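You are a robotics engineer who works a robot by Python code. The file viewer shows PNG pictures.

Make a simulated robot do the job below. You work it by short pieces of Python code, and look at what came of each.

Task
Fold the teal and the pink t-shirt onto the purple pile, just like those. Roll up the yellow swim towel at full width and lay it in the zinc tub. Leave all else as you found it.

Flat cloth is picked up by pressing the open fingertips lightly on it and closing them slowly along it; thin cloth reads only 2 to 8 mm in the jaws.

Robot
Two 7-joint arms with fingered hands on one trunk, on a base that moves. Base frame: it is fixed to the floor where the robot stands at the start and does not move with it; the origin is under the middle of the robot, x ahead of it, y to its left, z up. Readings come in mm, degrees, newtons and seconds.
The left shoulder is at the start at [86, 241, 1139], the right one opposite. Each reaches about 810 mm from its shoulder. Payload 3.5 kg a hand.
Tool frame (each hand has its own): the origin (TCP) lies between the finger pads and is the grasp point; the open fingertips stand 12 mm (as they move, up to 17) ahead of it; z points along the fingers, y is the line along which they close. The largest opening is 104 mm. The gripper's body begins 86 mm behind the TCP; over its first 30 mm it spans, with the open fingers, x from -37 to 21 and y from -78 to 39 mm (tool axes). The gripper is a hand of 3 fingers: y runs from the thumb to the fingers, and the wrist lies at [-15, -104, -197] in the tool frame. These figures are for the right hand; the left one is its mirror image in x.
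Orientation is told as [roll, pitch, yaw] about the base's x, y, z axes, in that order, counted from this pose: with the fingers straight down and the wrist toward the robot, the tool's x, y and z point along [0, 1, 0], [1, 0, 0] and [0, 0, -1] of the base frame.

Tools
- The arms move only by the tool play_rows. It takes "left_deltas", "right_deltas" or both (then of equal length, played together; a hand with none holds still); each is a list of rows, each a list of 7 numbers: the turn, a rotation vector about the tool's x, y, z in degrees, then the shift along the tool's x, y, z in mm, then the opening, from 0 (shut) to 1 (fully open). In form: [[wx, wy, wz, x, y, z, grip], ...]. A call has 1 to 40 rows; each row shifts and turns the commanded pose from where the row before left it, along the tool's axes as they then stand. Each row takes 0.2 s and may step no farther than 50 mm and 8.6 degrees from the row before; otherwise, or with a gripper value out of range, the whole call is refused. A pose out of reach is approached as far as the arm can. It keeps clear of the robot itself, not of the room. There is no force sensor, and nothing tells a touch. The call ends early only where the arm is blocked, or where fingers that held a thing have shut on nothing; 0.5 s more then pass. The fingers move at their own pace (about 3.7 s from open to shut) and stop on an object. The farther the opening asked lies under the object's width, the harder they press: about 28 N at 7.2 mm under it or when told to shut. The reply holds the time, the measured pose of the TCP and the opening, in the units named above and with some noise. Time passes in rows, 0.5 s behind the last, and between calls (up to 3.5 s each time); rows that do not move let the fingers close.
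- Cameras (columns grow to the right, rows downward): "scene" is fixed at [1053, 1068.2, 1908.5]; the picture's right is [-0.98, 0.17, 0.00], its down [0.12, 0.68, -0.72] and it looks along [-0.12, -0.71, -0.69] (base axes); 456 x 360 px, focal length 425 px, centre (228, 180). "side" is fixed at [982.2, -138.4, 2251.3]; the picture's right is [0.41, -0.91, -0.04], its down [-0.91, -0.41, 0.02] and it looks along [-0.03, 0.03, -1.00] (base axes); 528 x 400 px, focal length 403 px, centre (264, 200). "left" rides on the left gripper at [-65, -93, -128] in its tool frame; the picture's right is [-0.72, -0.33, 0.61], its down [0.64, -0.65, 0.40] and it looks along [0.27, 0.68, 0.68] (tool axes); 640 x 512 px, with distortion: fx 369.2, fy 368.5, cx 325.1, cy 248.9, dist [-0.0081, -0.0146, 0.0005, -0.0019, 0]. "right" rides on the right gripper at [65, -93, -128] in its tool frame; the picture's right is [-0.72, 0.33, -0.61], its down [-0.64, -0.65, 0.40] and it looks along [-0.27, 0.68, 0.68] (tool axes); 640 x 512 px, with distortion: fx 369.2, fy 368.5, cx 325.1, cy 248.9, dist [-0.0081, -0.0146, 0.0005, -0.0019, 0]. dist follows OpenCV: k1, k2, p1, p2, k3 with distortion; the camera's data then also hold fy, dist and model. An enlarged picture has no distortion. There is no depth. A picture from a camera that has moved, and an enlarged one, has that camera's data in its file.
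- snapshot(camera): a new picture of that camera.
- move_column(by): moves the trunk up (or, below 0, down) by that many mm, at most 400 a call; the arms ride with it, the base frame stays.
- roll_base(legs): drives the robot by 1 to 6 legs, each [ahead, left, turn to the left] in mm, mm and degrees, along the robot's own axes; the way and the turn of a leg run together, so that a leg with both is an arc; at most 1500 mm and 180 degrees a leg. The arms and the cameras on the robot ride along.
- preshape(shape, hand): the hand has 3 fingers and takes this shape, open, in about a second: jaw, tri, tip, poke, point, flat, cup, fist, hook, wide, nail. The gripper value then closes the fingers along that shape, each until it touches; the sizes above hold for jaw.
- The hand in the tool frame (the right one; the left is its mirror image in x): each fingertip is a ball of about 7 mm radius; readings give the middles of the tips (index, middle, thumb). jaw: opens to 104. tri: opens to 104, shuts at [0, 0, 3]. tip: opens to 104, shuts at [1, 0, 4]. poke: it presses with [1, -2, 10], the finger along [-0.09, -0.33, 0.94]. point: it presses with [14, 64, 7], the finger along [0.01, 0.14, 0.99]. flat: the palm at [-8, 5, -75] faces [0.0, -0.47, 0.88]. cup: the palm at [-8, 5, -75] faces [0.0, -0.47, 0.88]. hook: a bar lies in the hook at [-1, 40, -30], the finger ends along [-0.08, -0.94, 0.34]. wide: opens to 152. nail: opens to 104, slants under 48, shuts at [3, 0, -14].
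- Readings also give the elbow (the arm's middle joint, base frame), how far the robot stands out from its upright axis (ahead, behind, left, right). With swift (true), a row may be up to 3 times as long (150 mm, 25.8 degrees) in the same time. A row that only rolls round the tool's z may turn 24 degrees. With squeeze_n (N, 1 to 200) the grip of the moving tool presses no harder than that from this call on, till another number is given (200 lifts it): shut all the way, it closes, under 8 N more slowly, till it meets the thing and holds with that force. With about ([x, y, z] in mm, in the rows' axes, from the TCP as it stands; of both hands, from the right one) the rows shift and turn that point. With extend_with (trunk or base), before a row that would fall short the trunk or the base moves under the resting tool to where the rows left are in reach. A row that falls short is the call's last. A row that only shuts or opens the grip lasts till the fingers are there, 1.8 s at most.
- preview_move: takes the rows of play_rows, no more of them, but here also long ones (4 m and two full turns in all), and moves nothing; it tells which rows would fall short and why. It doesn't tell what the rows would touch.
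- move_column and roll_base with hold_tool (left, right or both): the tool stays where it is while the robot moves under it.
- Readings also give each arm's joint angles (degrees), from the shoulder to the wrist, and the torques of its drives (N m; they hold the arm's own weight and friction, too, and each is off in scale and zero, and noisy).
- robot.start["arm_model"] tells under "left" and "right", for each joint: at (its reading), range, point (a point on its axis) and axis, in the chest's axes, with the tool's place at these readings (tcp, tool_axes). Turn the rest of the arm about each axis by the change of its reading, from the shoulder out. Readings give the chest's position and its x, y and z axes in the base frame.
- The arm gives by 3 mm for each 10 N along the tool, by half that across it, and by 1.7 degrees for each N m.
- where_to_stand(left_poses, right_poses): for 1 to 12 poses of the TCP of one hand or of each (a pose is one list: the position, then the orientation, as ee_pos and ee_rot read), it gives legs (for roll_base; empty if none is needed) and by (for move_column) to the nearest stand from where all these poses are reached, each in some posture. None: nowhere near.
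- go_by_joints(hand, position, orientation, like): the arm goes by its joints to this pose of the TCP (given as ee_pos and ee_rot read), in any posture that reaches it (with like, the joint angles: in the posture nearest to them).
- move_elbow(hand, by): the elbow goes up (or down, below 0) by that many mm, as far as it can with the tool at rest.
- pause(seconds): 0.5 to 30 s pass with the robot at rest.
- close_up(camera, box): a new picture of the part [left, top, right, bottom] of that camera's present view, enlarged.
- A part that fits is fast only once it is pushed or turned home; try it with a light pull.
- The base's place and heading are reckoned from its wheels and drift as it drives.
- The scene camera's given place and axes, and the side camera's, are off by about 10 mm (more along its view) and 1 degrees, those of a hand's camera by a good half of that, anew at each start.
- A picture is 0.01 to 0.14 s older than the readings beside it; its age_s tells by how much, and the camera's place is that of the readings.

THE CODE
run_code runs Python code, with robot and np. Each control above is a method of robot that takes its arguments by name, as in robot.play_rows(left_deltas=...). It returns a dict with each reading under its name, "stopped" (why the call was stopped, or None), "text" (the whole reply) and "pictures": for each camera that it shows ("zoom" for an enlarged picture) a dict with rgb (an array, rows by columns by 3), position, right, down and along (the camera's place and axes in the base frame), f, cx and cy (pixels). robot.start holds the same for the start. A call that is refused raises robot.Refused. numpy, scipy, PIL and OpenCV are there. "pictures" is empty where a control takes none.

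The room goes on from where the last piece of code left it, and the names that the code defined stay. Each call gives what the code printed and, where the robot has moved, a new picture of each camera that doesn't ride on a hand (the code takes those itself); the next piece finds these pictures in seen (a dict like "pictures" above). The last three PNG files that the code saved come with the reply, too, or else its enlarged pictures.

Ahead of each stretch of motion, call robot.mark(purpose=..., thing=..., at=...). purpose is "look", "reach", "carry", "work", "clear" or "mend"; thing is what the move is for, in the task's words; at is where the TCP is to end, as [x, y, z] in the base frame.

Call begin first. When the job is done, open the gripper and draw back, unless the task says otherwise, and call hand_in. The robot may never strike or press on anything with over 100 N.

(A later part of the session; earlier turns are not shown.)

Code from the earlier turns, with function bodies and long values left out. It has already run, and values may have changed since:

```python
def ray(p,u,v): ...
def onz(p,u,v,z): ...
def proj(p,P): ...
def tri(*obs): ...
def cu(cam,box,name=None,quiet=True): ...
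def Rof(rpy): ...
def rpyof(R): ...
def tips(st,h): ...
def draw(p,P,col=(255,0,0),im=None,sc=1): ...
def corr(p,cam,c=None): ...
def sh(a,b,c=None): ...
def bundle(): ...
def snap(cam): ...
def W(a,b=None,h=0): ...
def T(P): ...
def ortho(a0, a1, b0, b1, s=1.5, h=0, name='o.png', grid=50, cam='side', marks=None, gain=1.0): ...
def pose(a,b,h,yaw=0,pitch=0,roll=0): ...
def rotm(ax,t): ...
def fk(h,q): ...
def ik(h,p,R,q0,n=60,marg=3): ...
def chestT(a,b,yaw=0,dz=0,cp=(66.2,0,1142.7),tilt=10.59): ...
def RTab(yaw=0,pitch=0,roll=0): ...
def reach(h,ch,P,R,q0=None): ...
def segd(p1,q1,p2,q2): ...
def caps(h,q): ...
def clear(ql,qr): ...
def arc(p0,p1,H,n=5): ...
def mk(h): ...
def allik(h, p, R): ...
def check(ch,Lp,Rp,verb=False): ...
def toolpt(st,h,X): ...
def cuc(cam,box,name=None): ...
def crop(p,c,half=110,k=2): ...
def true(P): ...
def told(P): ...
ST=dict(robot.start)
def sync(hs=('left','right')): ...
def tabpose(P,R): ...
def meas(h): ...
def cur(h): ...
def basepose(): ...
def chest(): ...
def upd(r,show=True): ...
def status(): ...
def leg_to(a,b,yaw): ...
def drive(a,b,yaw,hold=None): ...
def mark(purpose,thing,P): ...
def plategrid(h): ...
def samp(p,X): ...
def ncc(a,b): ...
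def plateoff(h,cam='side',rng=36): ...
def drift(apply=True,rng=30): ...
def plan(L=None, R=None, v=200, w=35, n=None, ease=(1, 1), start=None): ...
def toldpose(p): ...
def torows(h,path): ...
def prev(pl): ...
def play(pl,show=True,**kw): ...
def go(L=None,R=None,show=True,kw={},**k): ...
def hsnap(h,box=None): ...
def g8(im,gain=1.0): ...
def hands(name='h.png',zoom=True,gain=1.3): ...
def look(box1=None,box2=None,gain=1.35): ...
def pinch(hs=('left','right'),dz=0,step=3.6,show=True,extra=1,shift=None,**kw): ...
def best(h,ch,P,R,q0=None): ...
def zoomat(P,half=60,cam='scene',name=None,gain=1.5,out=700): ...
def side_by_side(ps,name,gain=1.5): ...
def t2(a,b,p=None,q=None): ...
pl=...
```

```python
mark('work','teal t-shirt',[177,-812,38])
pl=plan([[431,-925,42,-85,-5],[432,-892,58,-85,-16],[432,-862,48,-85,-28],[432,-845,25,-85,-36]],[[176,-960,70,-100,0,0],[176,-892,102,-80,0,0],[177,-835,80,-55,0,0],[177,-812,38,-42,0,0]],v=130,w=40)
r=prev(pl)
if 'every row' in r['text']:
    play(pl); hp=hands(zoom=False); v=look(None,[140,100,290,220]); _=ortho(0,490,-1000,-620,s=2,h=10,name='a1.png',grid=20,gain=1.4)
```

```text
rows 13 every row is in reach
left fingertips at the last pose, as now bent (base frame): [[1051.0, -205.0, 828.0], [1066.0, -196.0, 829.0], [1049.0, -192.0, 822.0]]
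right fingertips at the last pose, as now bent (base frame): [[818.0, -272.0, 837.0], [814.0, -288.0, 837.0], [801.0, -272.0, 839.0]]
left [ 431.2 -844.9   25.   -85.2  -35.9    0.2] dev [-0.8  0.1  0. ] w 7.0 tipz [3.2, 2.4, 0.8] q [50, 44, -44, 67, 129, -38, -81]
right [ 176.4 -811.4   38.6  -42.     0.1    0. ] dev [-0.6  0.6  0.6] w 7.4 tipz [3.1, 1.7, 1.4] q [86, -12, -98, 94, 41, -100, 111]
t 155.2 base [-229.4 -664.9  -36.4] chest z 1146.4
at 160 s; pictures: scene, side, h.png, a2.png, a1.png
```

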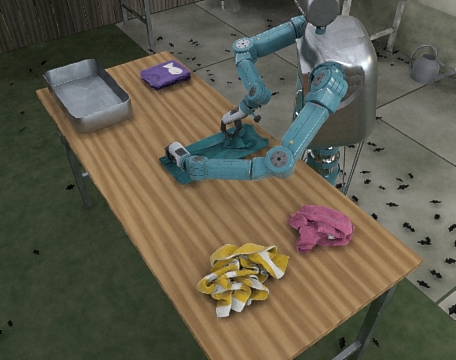

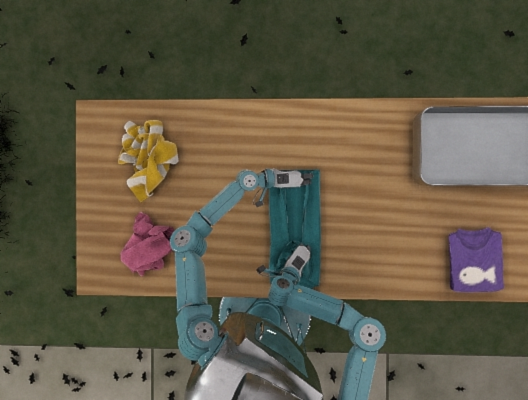

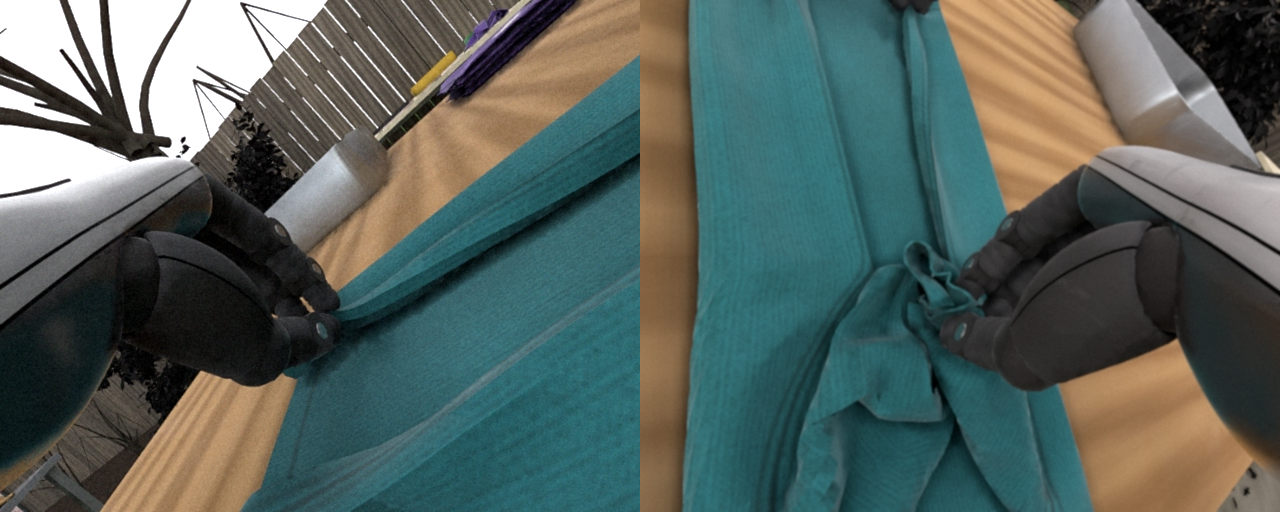

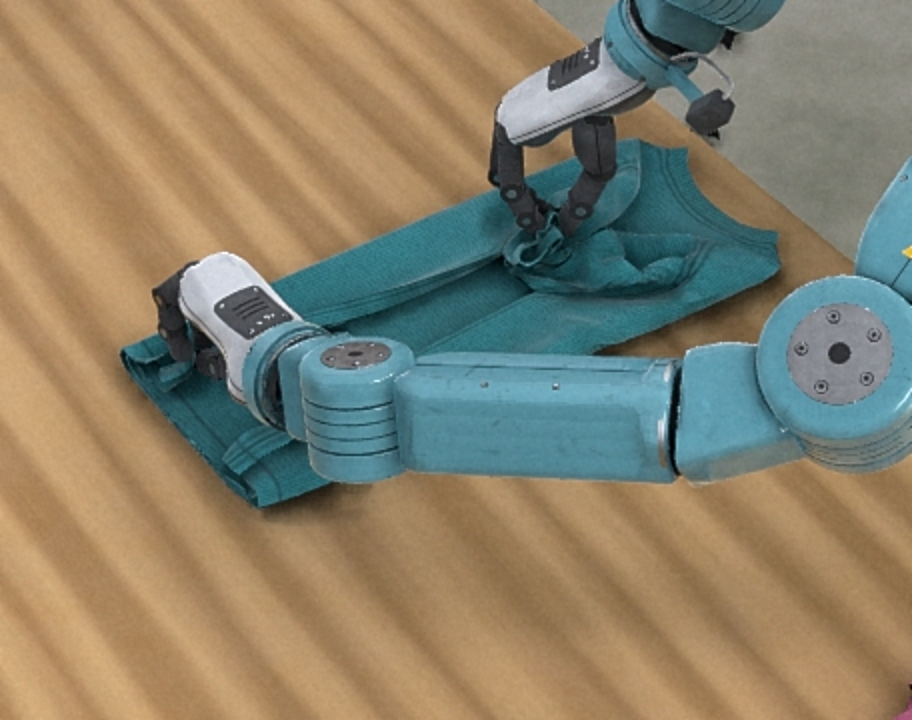

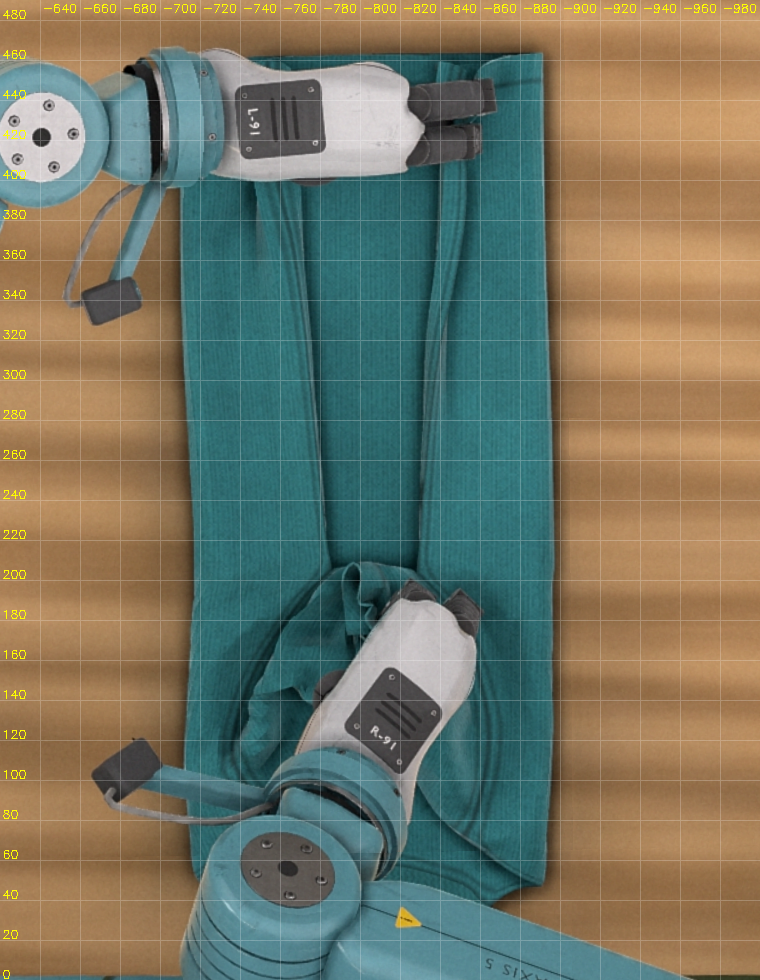

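```python
mark('clear','teal t-shirt',[170,-860,110])
pl=plan([[432,-843,25],[432,-830,29,-85,-32,0,.2],[425,-780,75,-75,-18,0,.3],[400,-740,110,-55,-5,0,.36]],[[176,-808,22],[176,-808,22,None,None,None,.28],[176,-830,70,-30,0,0,.34],[165,-900,110,-5,0,0,.36]],v=150,w=45)
r=prev(pl)
if 'every row' in r['text']:
    play(pl); hp=hands(zoom=False); v=look(None,[160,100,280,195]); _=ortho(0,490,-1000,-620,s=2,h=10,name='a1.png',grid=20,gain=1.4)
```

```text
rows 14 every row is in reach
left fingertips at the last pose, as now bent (base frame): [[983.0, -123.0, 909.0], [990.0, -108.0, 910.0], [974.0, -111.0, 909.0]]
right fingertips at the last pose, as now bent (base frame): [[841.0, -351.0, 909.0], [845.0, -367.0, 910.0], [828.0, -361.0, 911.0]]
left [ 399.7 -740.7  110.5  -54.8   -5.2   -0.2] dev [-0.3 -0.7  0.5] w 35.8 tipz [3.8, 3.3, 2.6] q [78, 71, -72, 110, 66, -50, 26]
right [ 164.7 -900.4  111.3   -5.    -0.2   -0. ] dev [-0.3 -0.4  1.3] w 35.8 tipz [3.5, 3.7, 3.6] q [92, 17, -88, 114, 48, -77, 68]
t 164.7 base [-229.4 -664.9  -36.4] chest z 1146.4
at 165 s; pictures: scene, side, h.png, a2.png, a1.png
```

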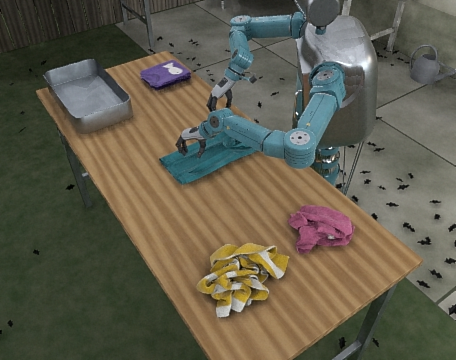

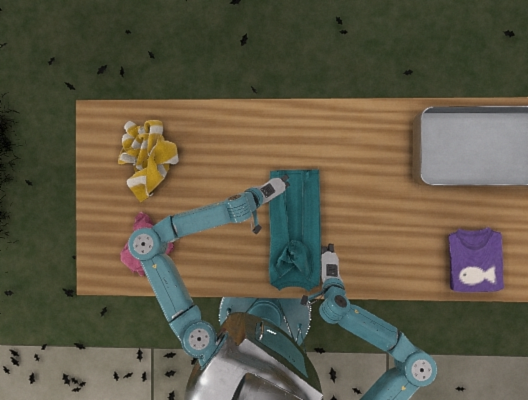

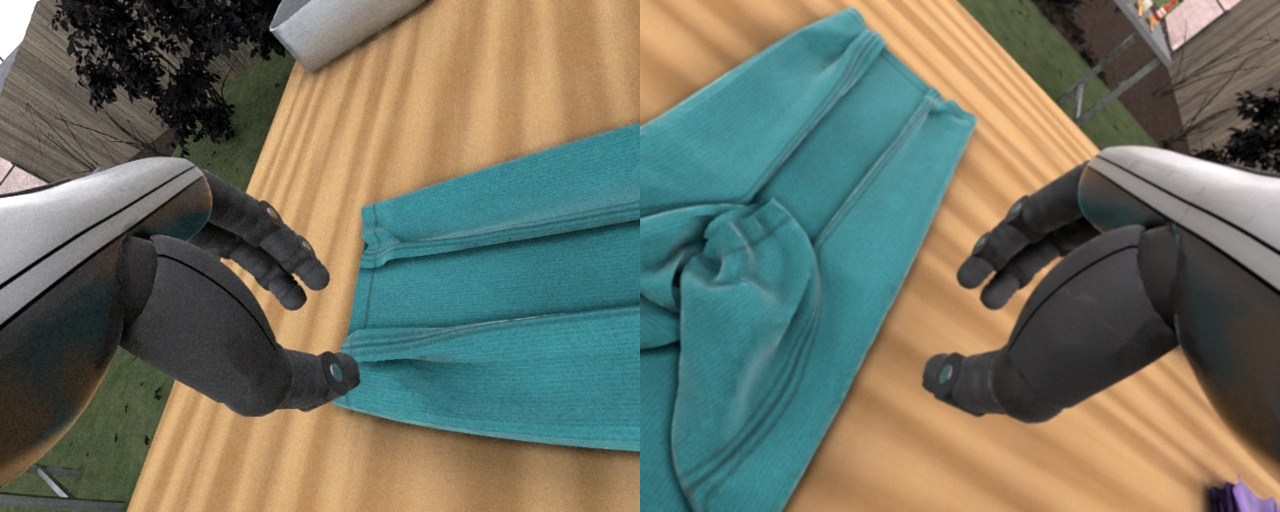

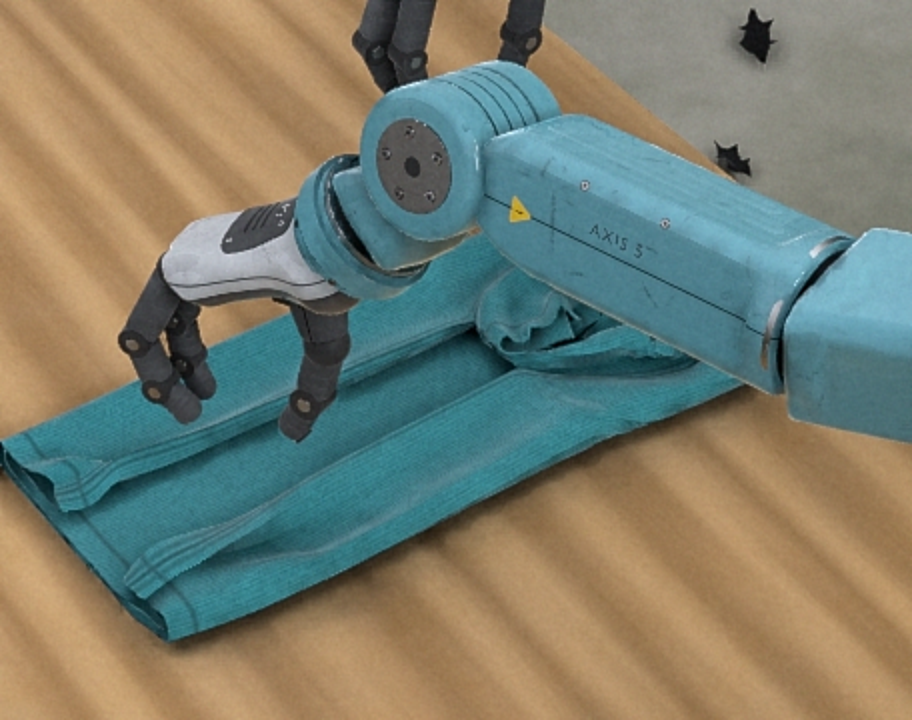

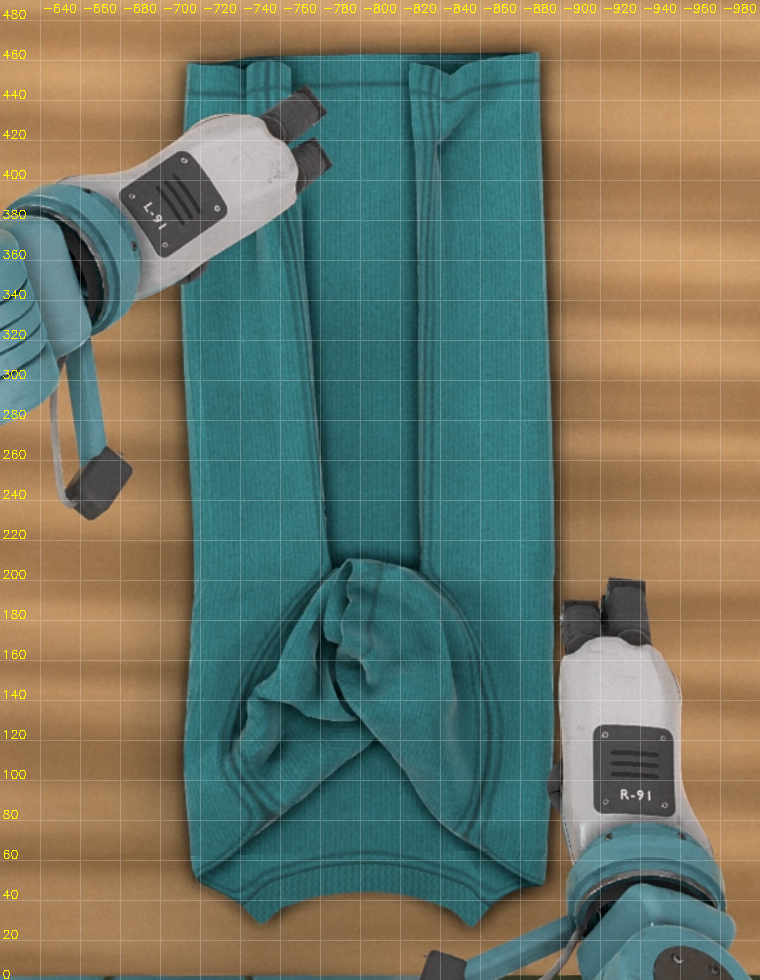

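```python
for a0 in (-265,-280,-295): print(a0,check(chestT(a0,-802,0),[[447,-733,10,-20]],[[447,-871,10,20]]))
for a0 in (-360,-380,-400): print(a0,check(chestT(a0,-802,0),[[62,-733,30,-20,-15],[60,-733,12,-20,0]],[[62,-871,30,20,-15],[60,-871,12,20,0]]))
mark('reach','teal t-shirt',[447,-733,11]); drive(-278,-802,0); drift(rng=24)
```

```text
-265 (0, 22, 29, 41, 41)
-280 (0, 18, 29, 28, 28)
-295 (7, 16, 32, 12, 12)
-360 (0, 33, 29, 129, 136)
-380 (0, 36, 29, 125, 133)
-400 (0, 38, 29, 121, 129)
left [ 268.3 -477.7  109.9  -17.6   -5.2   -0.2] dev [0. 0. 0.] w 35.8 tipz [3.8, 3.3, 2.6] q [78, 71, -72, 110, 66, -50, 25]
right [ 177.4 -747.   111.1   32.2   -0.2    0. ] dev [0. 0. 0.] w 35.8 tipz [3.5, 3.7, 3.6] q [92, 17, -88, 114, 48, -78, 68]
t 166.9 base [-277.7 -804.6    0.8] chest z 1146.4
left offset (a,b) [-5.3 -6.8] ncc 0.87
right offset (a,b) [-4.2 -7.3] ncc 0.95
turn 0.18 base [-281.9 -813.2    1. ]
at 167 s; pictures: scene, side, 443_zoom.png, 444_zoom.png
```

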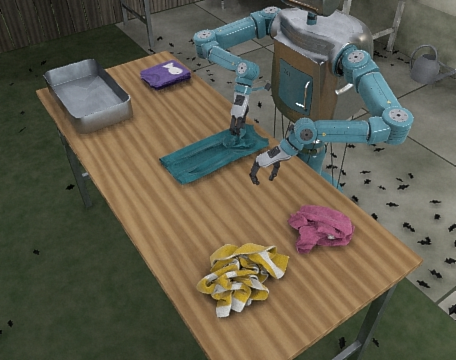

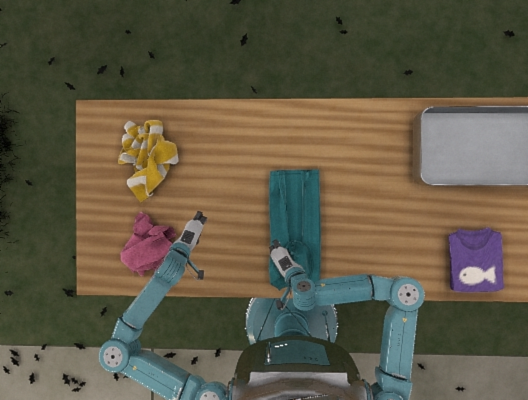

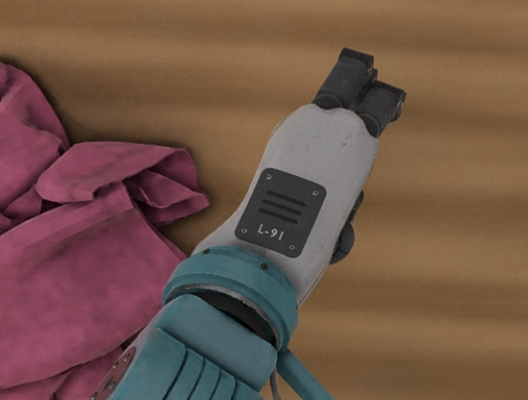

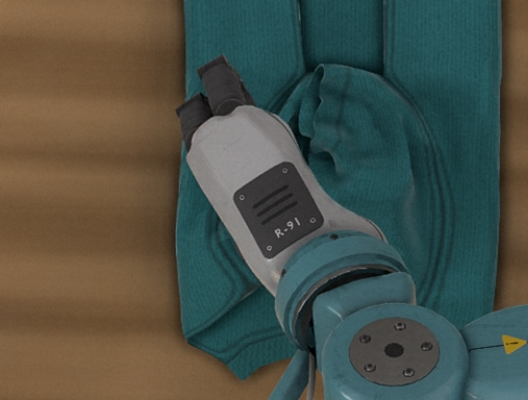

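```python
pl=plan([[390,-650,90,-18,-3,0,.28],[446,-729,38,-18,0,0,.27],[448,-730,10.3]],[[340,-850,95,22,0,0,.28],[447,-873,38,18,0,0,.27],[449,-873,10.3]],v=190)
r=prev(pl)
if 'every row' in r['text']:
    play(pl); hp=hands()
```

```text
rows 12 every row is in reach
left fingertips at the last pose, as now bent (base frame): [[1044.0, -79.0, 807.0], [1042.0, -62.0, 807.0], [993.0, -80.0, 808.0]]
right fingertips at the last pose, as now bent (base frame): [[1096.0, -184.0, 807.0], [1107.0, -197.0, 807.0], [1062.0, -224.0, 808.0]]
left [ 446.2 -731.1   13.8  -18.    -0.2   -0.2] dev [-1.8 -1.1  3.5] w 27.9 tipz [4.4, 4.0, 3.9] q [85, -7, -70, 13, 66, -42, 0]
right [ 448.3 -873.6   13.7   18.    -0.3    0. ] dev [-0.7 -0.6  3.4] w 28.0 tipz [3.4, 3.8, 2.9] q [84, 0, -79, 25, 67, -43, 11]
t 169.7 base [-281.8 -813.4    1. ] chest z 1147.4
at 170 s; pictures: scene, side, h.png
```

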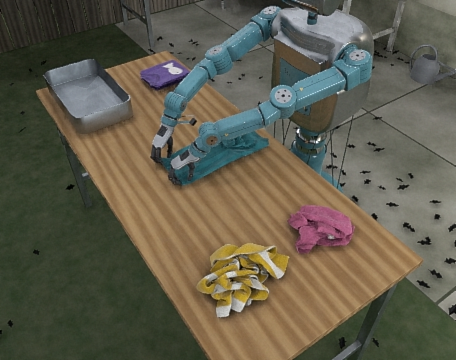

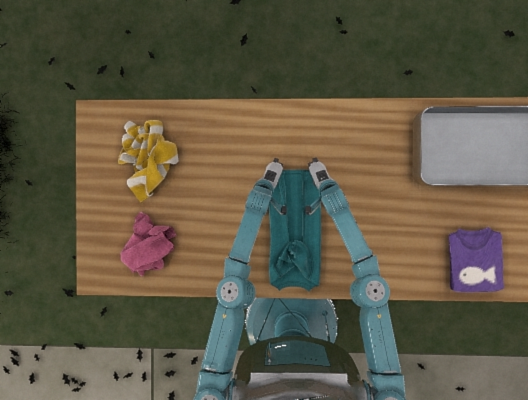

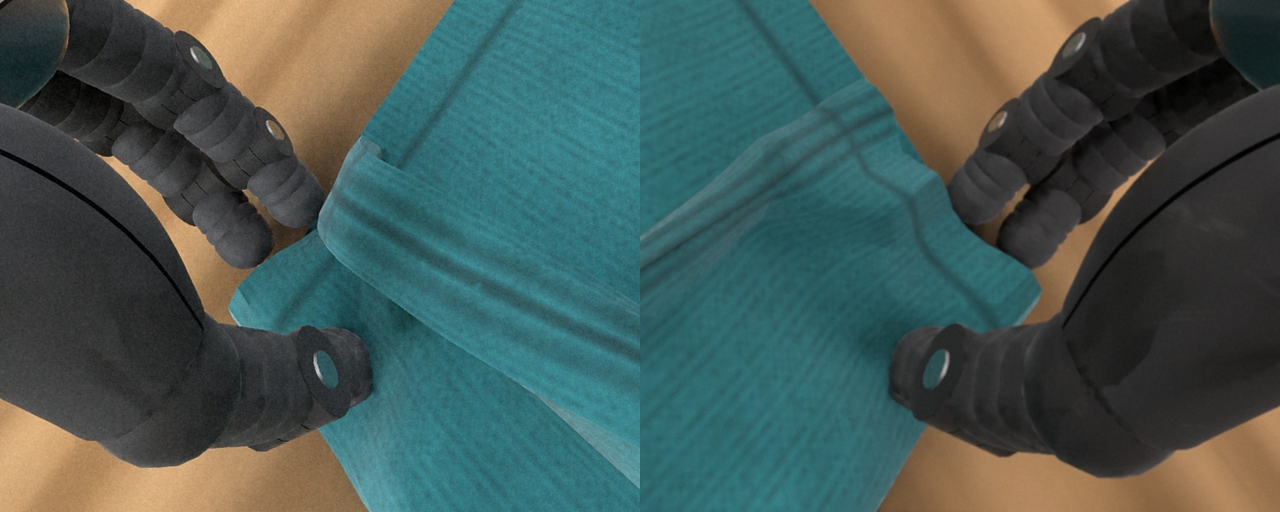

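```python
r=pinch(extra=0,squeeze_n=9,shift={'left':[-6,2,.7],'right':[-6,-2,.7]}); print(ST['left_fingertips'],ST['right_fingertips']); hp=hands()
if min(ST['left_grip_width'],ST['right_grip_width'])>5:
    mark('work','teal t-shirt',[300,-730,180])
    pl=plan([[425,-729,80,-19,-4],[370,-730,148,-20,-8],[305,-731,180,-20,-12]],[[426,-874,80,19,-4],[371,-874,148,20,-8],[305,-873,180,20,-12]],v=150)
    r=prev(pl)
    if 'every row' in r['text']:
        play(pl); v=look([235,170,365,300],[150,70,290,200]); hp=hands('a3.png',zoom=False)
```

```text
left [ 441.8 -728.7   12.4  -17.9   -0.2   -0.1] dev [-0.2 -0.7  1.4] w 13.4 tipz [3.3, 3.0, 0.0] q [84, 0, -78, 27, 65, -44, 11]
right [ 443.3 -874.8   12.9   18.1   -0.5    0. ] dev [0.3 0.2 1.9] w 7.7 tipz [4.0, 2.1, 0.5] q [84, 4, -81, 33, 64, -44, 17]
t 173.0 base [-281.8 -813.4    1. ] chest z 1146.3
[[-5.9, 10.4, 3.3], [11.3, 12.3, 3.0], [-1.1, -8.3, 0.0]] [[5.9, 12.0, 4.0], [-11.0, 10.1, 2.1], [1.5, -5.5, 0.5]]
rows 10 every row is in reach
left fingertips at the last pose, as now bent (base frame): [[900.0, -144.0, 980.0], [901.0, -127.0, 981.0], [882.0, -140.0, 980.0]]
right fingertips at the last pose, as now bent (base frame): [[955.0, -255.0, 979.0], [966.0, -268.0, 980.0], [946.0, -271.0, 979.0]]
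left [ 304.4 -731.5  180.4  -19.8  -12.    -0.2] dev [-0.6 -0.5  0.4] w 8.5 tipz [3.0, 2.1, 1.7] q [90, 34, -75, 107, 46, -70, 54]
right [ 304.7 -873.4  180.    20.   -12.1   -0.1] dev [-0.3 -0.4  0. ] w 5.5 tipz [3.9, 3.4, 2.6] q [95, 35, -82, 108, 46, -68, 60]
t 175.5 base [-281.8 -813.4    1. ] chest z 1146.9
at 176 s; pictures: scene, side, a1.png, a2.png, a3.png
```

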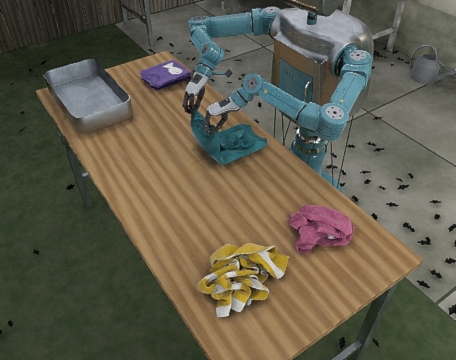

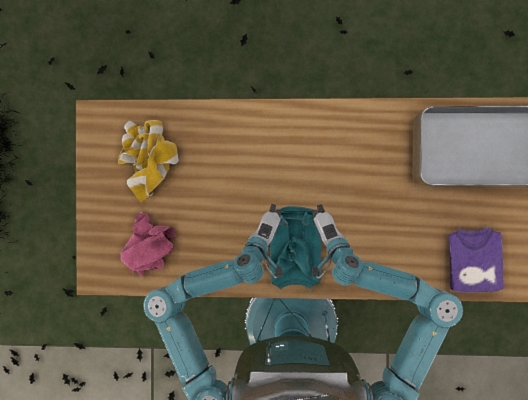

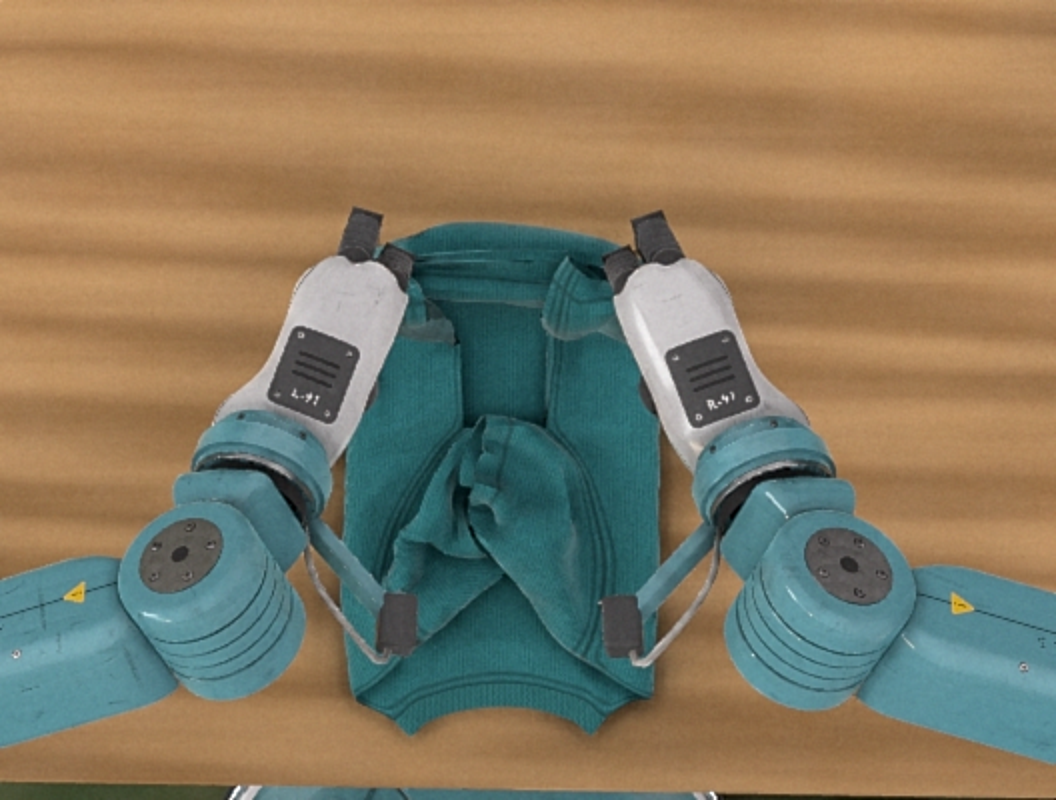

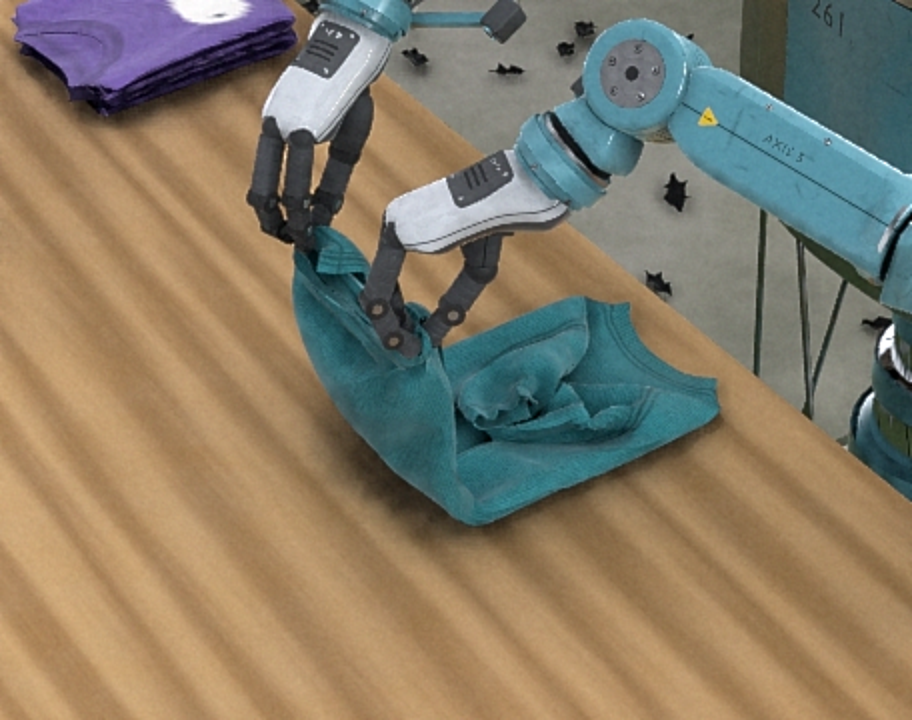

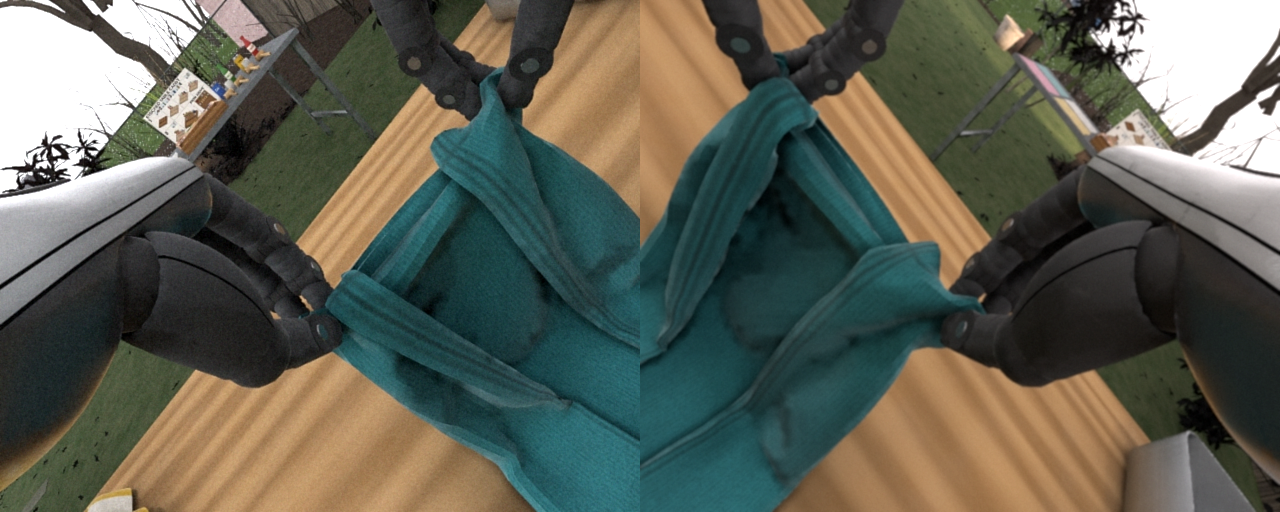

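```python
mark('work','teal t-shirt',[70,-729,32])
b=basepose(); drive(b[0]-90,b[1],b[2])
pl=plan([[140,-730,140,-20,-16],[88,-728,78,-20,-20],[70,-727,34,-20,-22]],[[140,-874,140,20,-16],[88,-876,78,20,-20],[70,-877,34,20,-22]],v=140)
r=prev(pl)
if 'every row' in r['text']:
    play(pl); v=look(None,[170,90,290,190]); hp=hands(zoom=False); _=ortho(-20,300,-950,-650,s=2.5,h=25,name='a1.png',grid=20,gain=1.4)
```

```text
left [ 215.2 -731.9  180.1  -19.8  -11.9   -0.2] dev [0. 0. 0.] w 8.4 tipz [3.0, 2.1, 1.7] q [90, 34, -75, 107, 46, -70, 54]
right [ 215.6 -874.   179.8   20.   -12.1   -0.1] dev [0. 0. 0.] w 5.5 tipz [3.9, 3.4, 2.6] q [95, 35, -82, 108, 46, -68, 60]
t 177.1 base [-373.5 -808.9    1. ] chest z 1146.9
rows 10 every row is in reach
left fingertips at the last pose, as now bent (base frame): [[685.0, -240.0, 836.0], [684.0, -223.0, 836.0], [670.0, -235.0, 832.0]]
right fingertips at the last pose, as now bent (base frame): [[743.0, -359.0, 835.0], [754.0, -372.0, 836.0], [736.0, -374.0, 831.0]]
left [  69.5 -726.4   34.6  -20.   -21.9   -0.3] dev [-0.5  0.6  0.6] w 8.5 tipz [3.0, 2.1, 1.7] q [61, 44, -89, 134, -6, -72, 78]
right [  69.1 -877.1   34.7   19.9  -21.8   -0.2] dev [-0.9 -0.1  0.7] w 5.5 tipz [3.9, 3.4, 2.6] q [69, 42, -99, 135, -6, -77, 86]
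t 180.3 base [-373.8 -808.8    1. ] chest z 1147.0
at 184 s; pictures: scene, side, a2.png, h.png, a1.png
```

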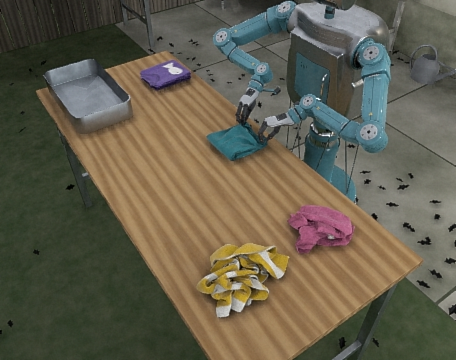

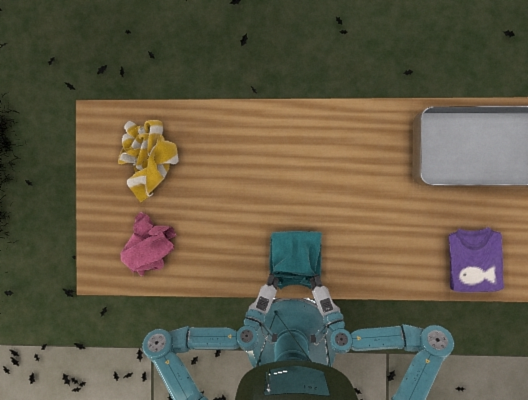

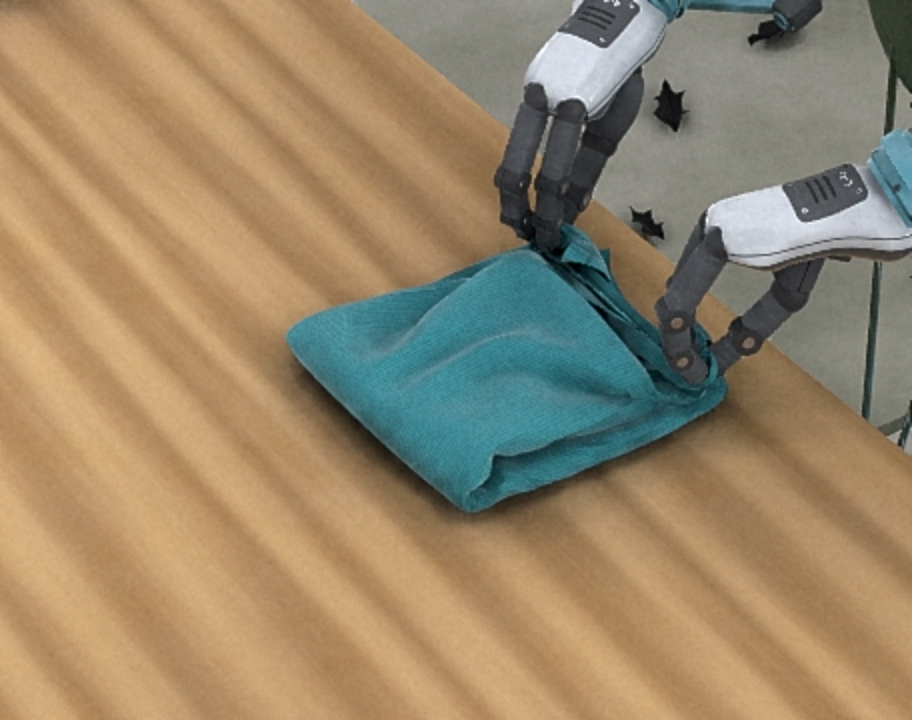

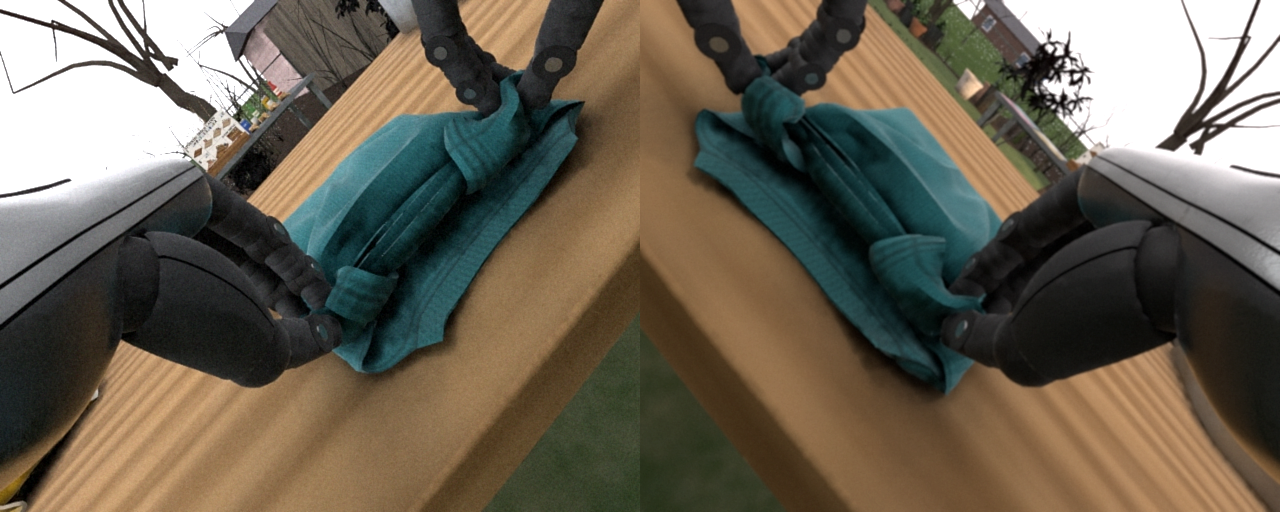

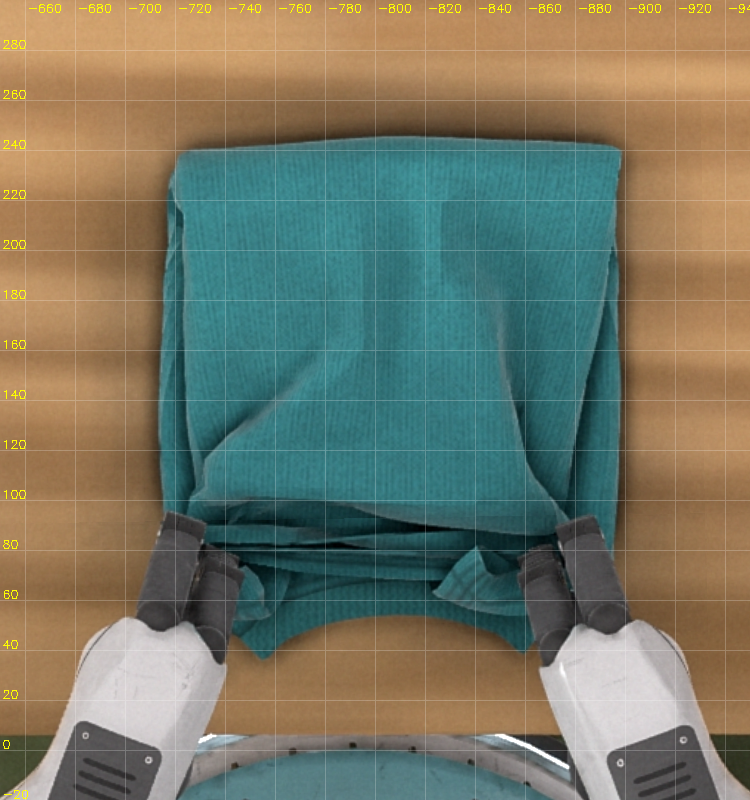

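```python
mark('clear','teal t-shirt',[40,-730,30])
pl=plan([[66,-728,30,-20,-14,0,.22],[35,-730,27,-22,-5,0,.3],[60,-730,80,-20,0,0,.38],[215,-730,80,-18,0,0,.4]],[[66,-876,30,20,-14,0,.22],[35,-874,27,22,-5,0,.3],[60,-874,80,20,0,0,.38],[215,-876,80,18,0,0,.4]],v=150)
r=prev(pl)
if 'every row' in r['text']:
    play(pl); v=look(None,[170,90,290,190]); hp=hands(zoom=False); _=ortho(-20,300,-950,-650,s=2.5,h=25,name='a1.png',grid=20,gain=1.4)
```

```text
rows 15 every row is in reach
left fingertips at the last pose, as now bent (base frame): [[817.0, -181.0, 878.0], [816.0, -164.0, 878.0], [801.0, -177.0, 880.0]]
right fingertips at the last pose, as now bent (base frame): [[874.0, -297.0, 877.0], [884.0, -310.0, 878.0], [865.0, -312.0, 879.0]]
left [ 214.6 -729.8   80.4  -18.1   -0.2   -0.1] dev [-0.4  0.2  0.4] w 39.9 tipz [4.2, 3.6, 3.6] q [81, 28, -77, 95, 46, -70, 49]
right [ 214.1 -875.9   80.2   18.2    0.     0.2] dev [-0.9  0.1  0.2] w 42.8 tipz [3.7, 3.1, 2.6] q [87, 30, -84, 97, 49, -67, 55]
t 189.1 base [-373.8 -808.8    1. ] chest z 1147.2
at 189 s; pictures: scene, side, a2.png, h.png, a1.png
```

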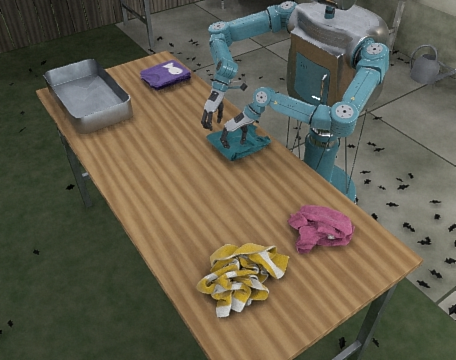

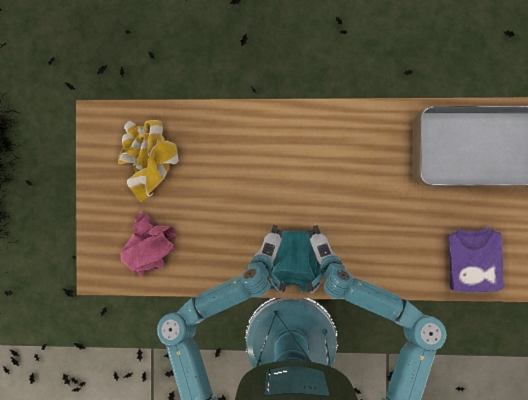

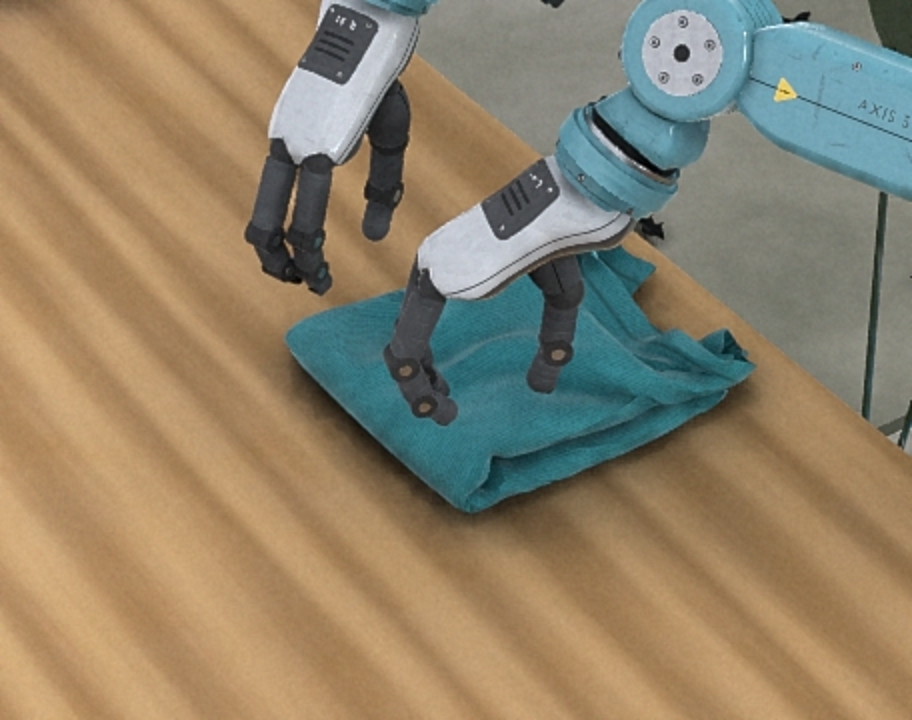

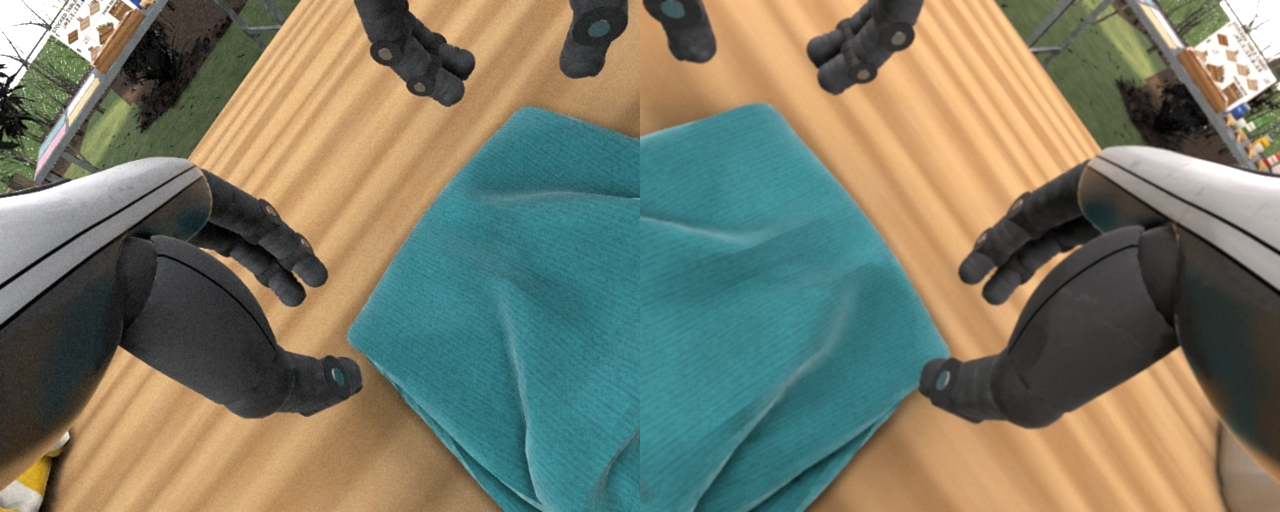

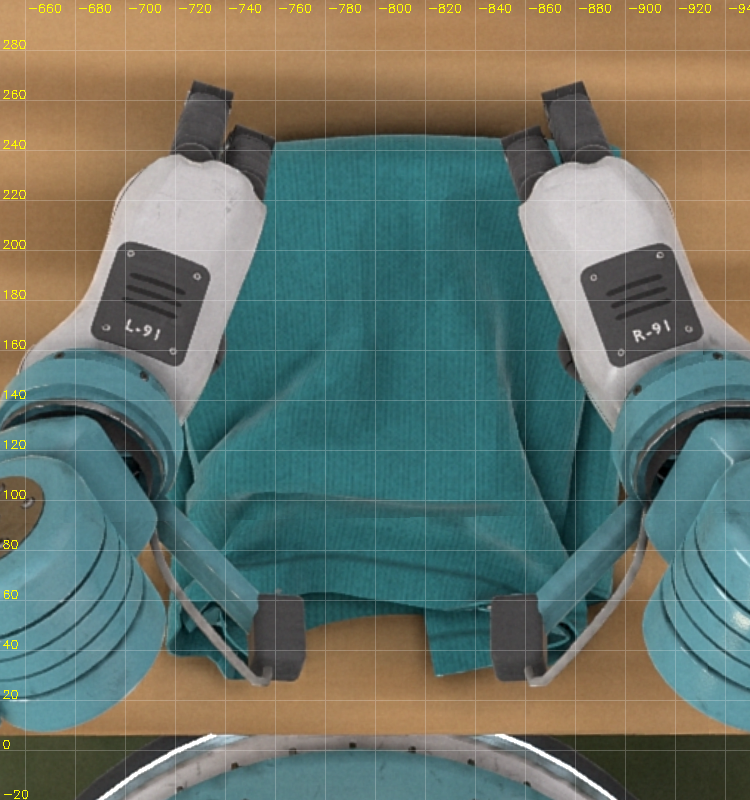

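```python
mark('reach','teal t-shirt',[230,-740,15])
pl=plan([[229,-739,48,-18,0,0,.33],[230,-740,15]],[[230,-876,48,18,0,0,.33],[231,-876,15]],v=110)
r=prev(pl)
if 'every row' in r['text']:
    play(pl); hp=hands('a1.png')
    r=pinch(extra=0,squeeze_n=10,shift={'left':[-5,1.5,0],'right':[-5,-1.5,0]}); print(ST['left_fingertips'],ST['right_fingertips']); hp=hands()
```

```text
rows 6 every row is in reach
left fingertips at the last pose, as now bent (base frame): [[852.0, -181.0, 812.0], [851.0, -164.0, 812.0], [797.0, -182.0, 813.0]]
right fingertips at the last pose, as now bent (base frame): [[901.0, -278.0, 812.0], [913.0, -290.0, 812.0], [864.0, -321.0, 813.0]]
left [ 229.4 -739.5   17.4  -18.1   -0.2   -0.1] dev [-0.6  0.5  2.4] w 33.5 tipz [3.8, 3.6, 3.2] q [77, 24, -80, 86, 42, -61, 48]
right [ 230.4 -875.4   17.2   18.2    0.     0.3] dev [-0.6  0.6  2.2] w 35.6 tipz [3.8, 4.2, 3.2] q [82, 27, -87, 88, 44, -59, 54]
t 190.7 base [-373.8 -808.8    1. ] chest z 1147.6
left [ 225.  -738.6   16.6  -18.1   -0.4   -0.1] dev [-0.  -0.1  1.6] w 11.1 tipz [2.8, 3.1, 0.4] q [76, 25, -80, 87, 41, -62, 49]
right [ 225.4 -877.3   16.7   18.2    0.     0.3] dev [-0.6  0.2  1.7] w 13.9 tipz [2.8, 3.2, 1.6] q [81, 28, -87, 89, 44, -59, 55]
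t 194.1 base [-373.8 -808.8    1. ] chest z 1147.5
[[-5.6, 12.6, 2.8], [11.9, 11.9, 3.1], [-1.1, -8.2, 0.4]] [[6.4, 12.2, 2.8], [-11.0, 11.8, 3.2], [1.8, -7.0, 1.6]]
at 194 s; pictures: scene, side, a1.png, h.png
```

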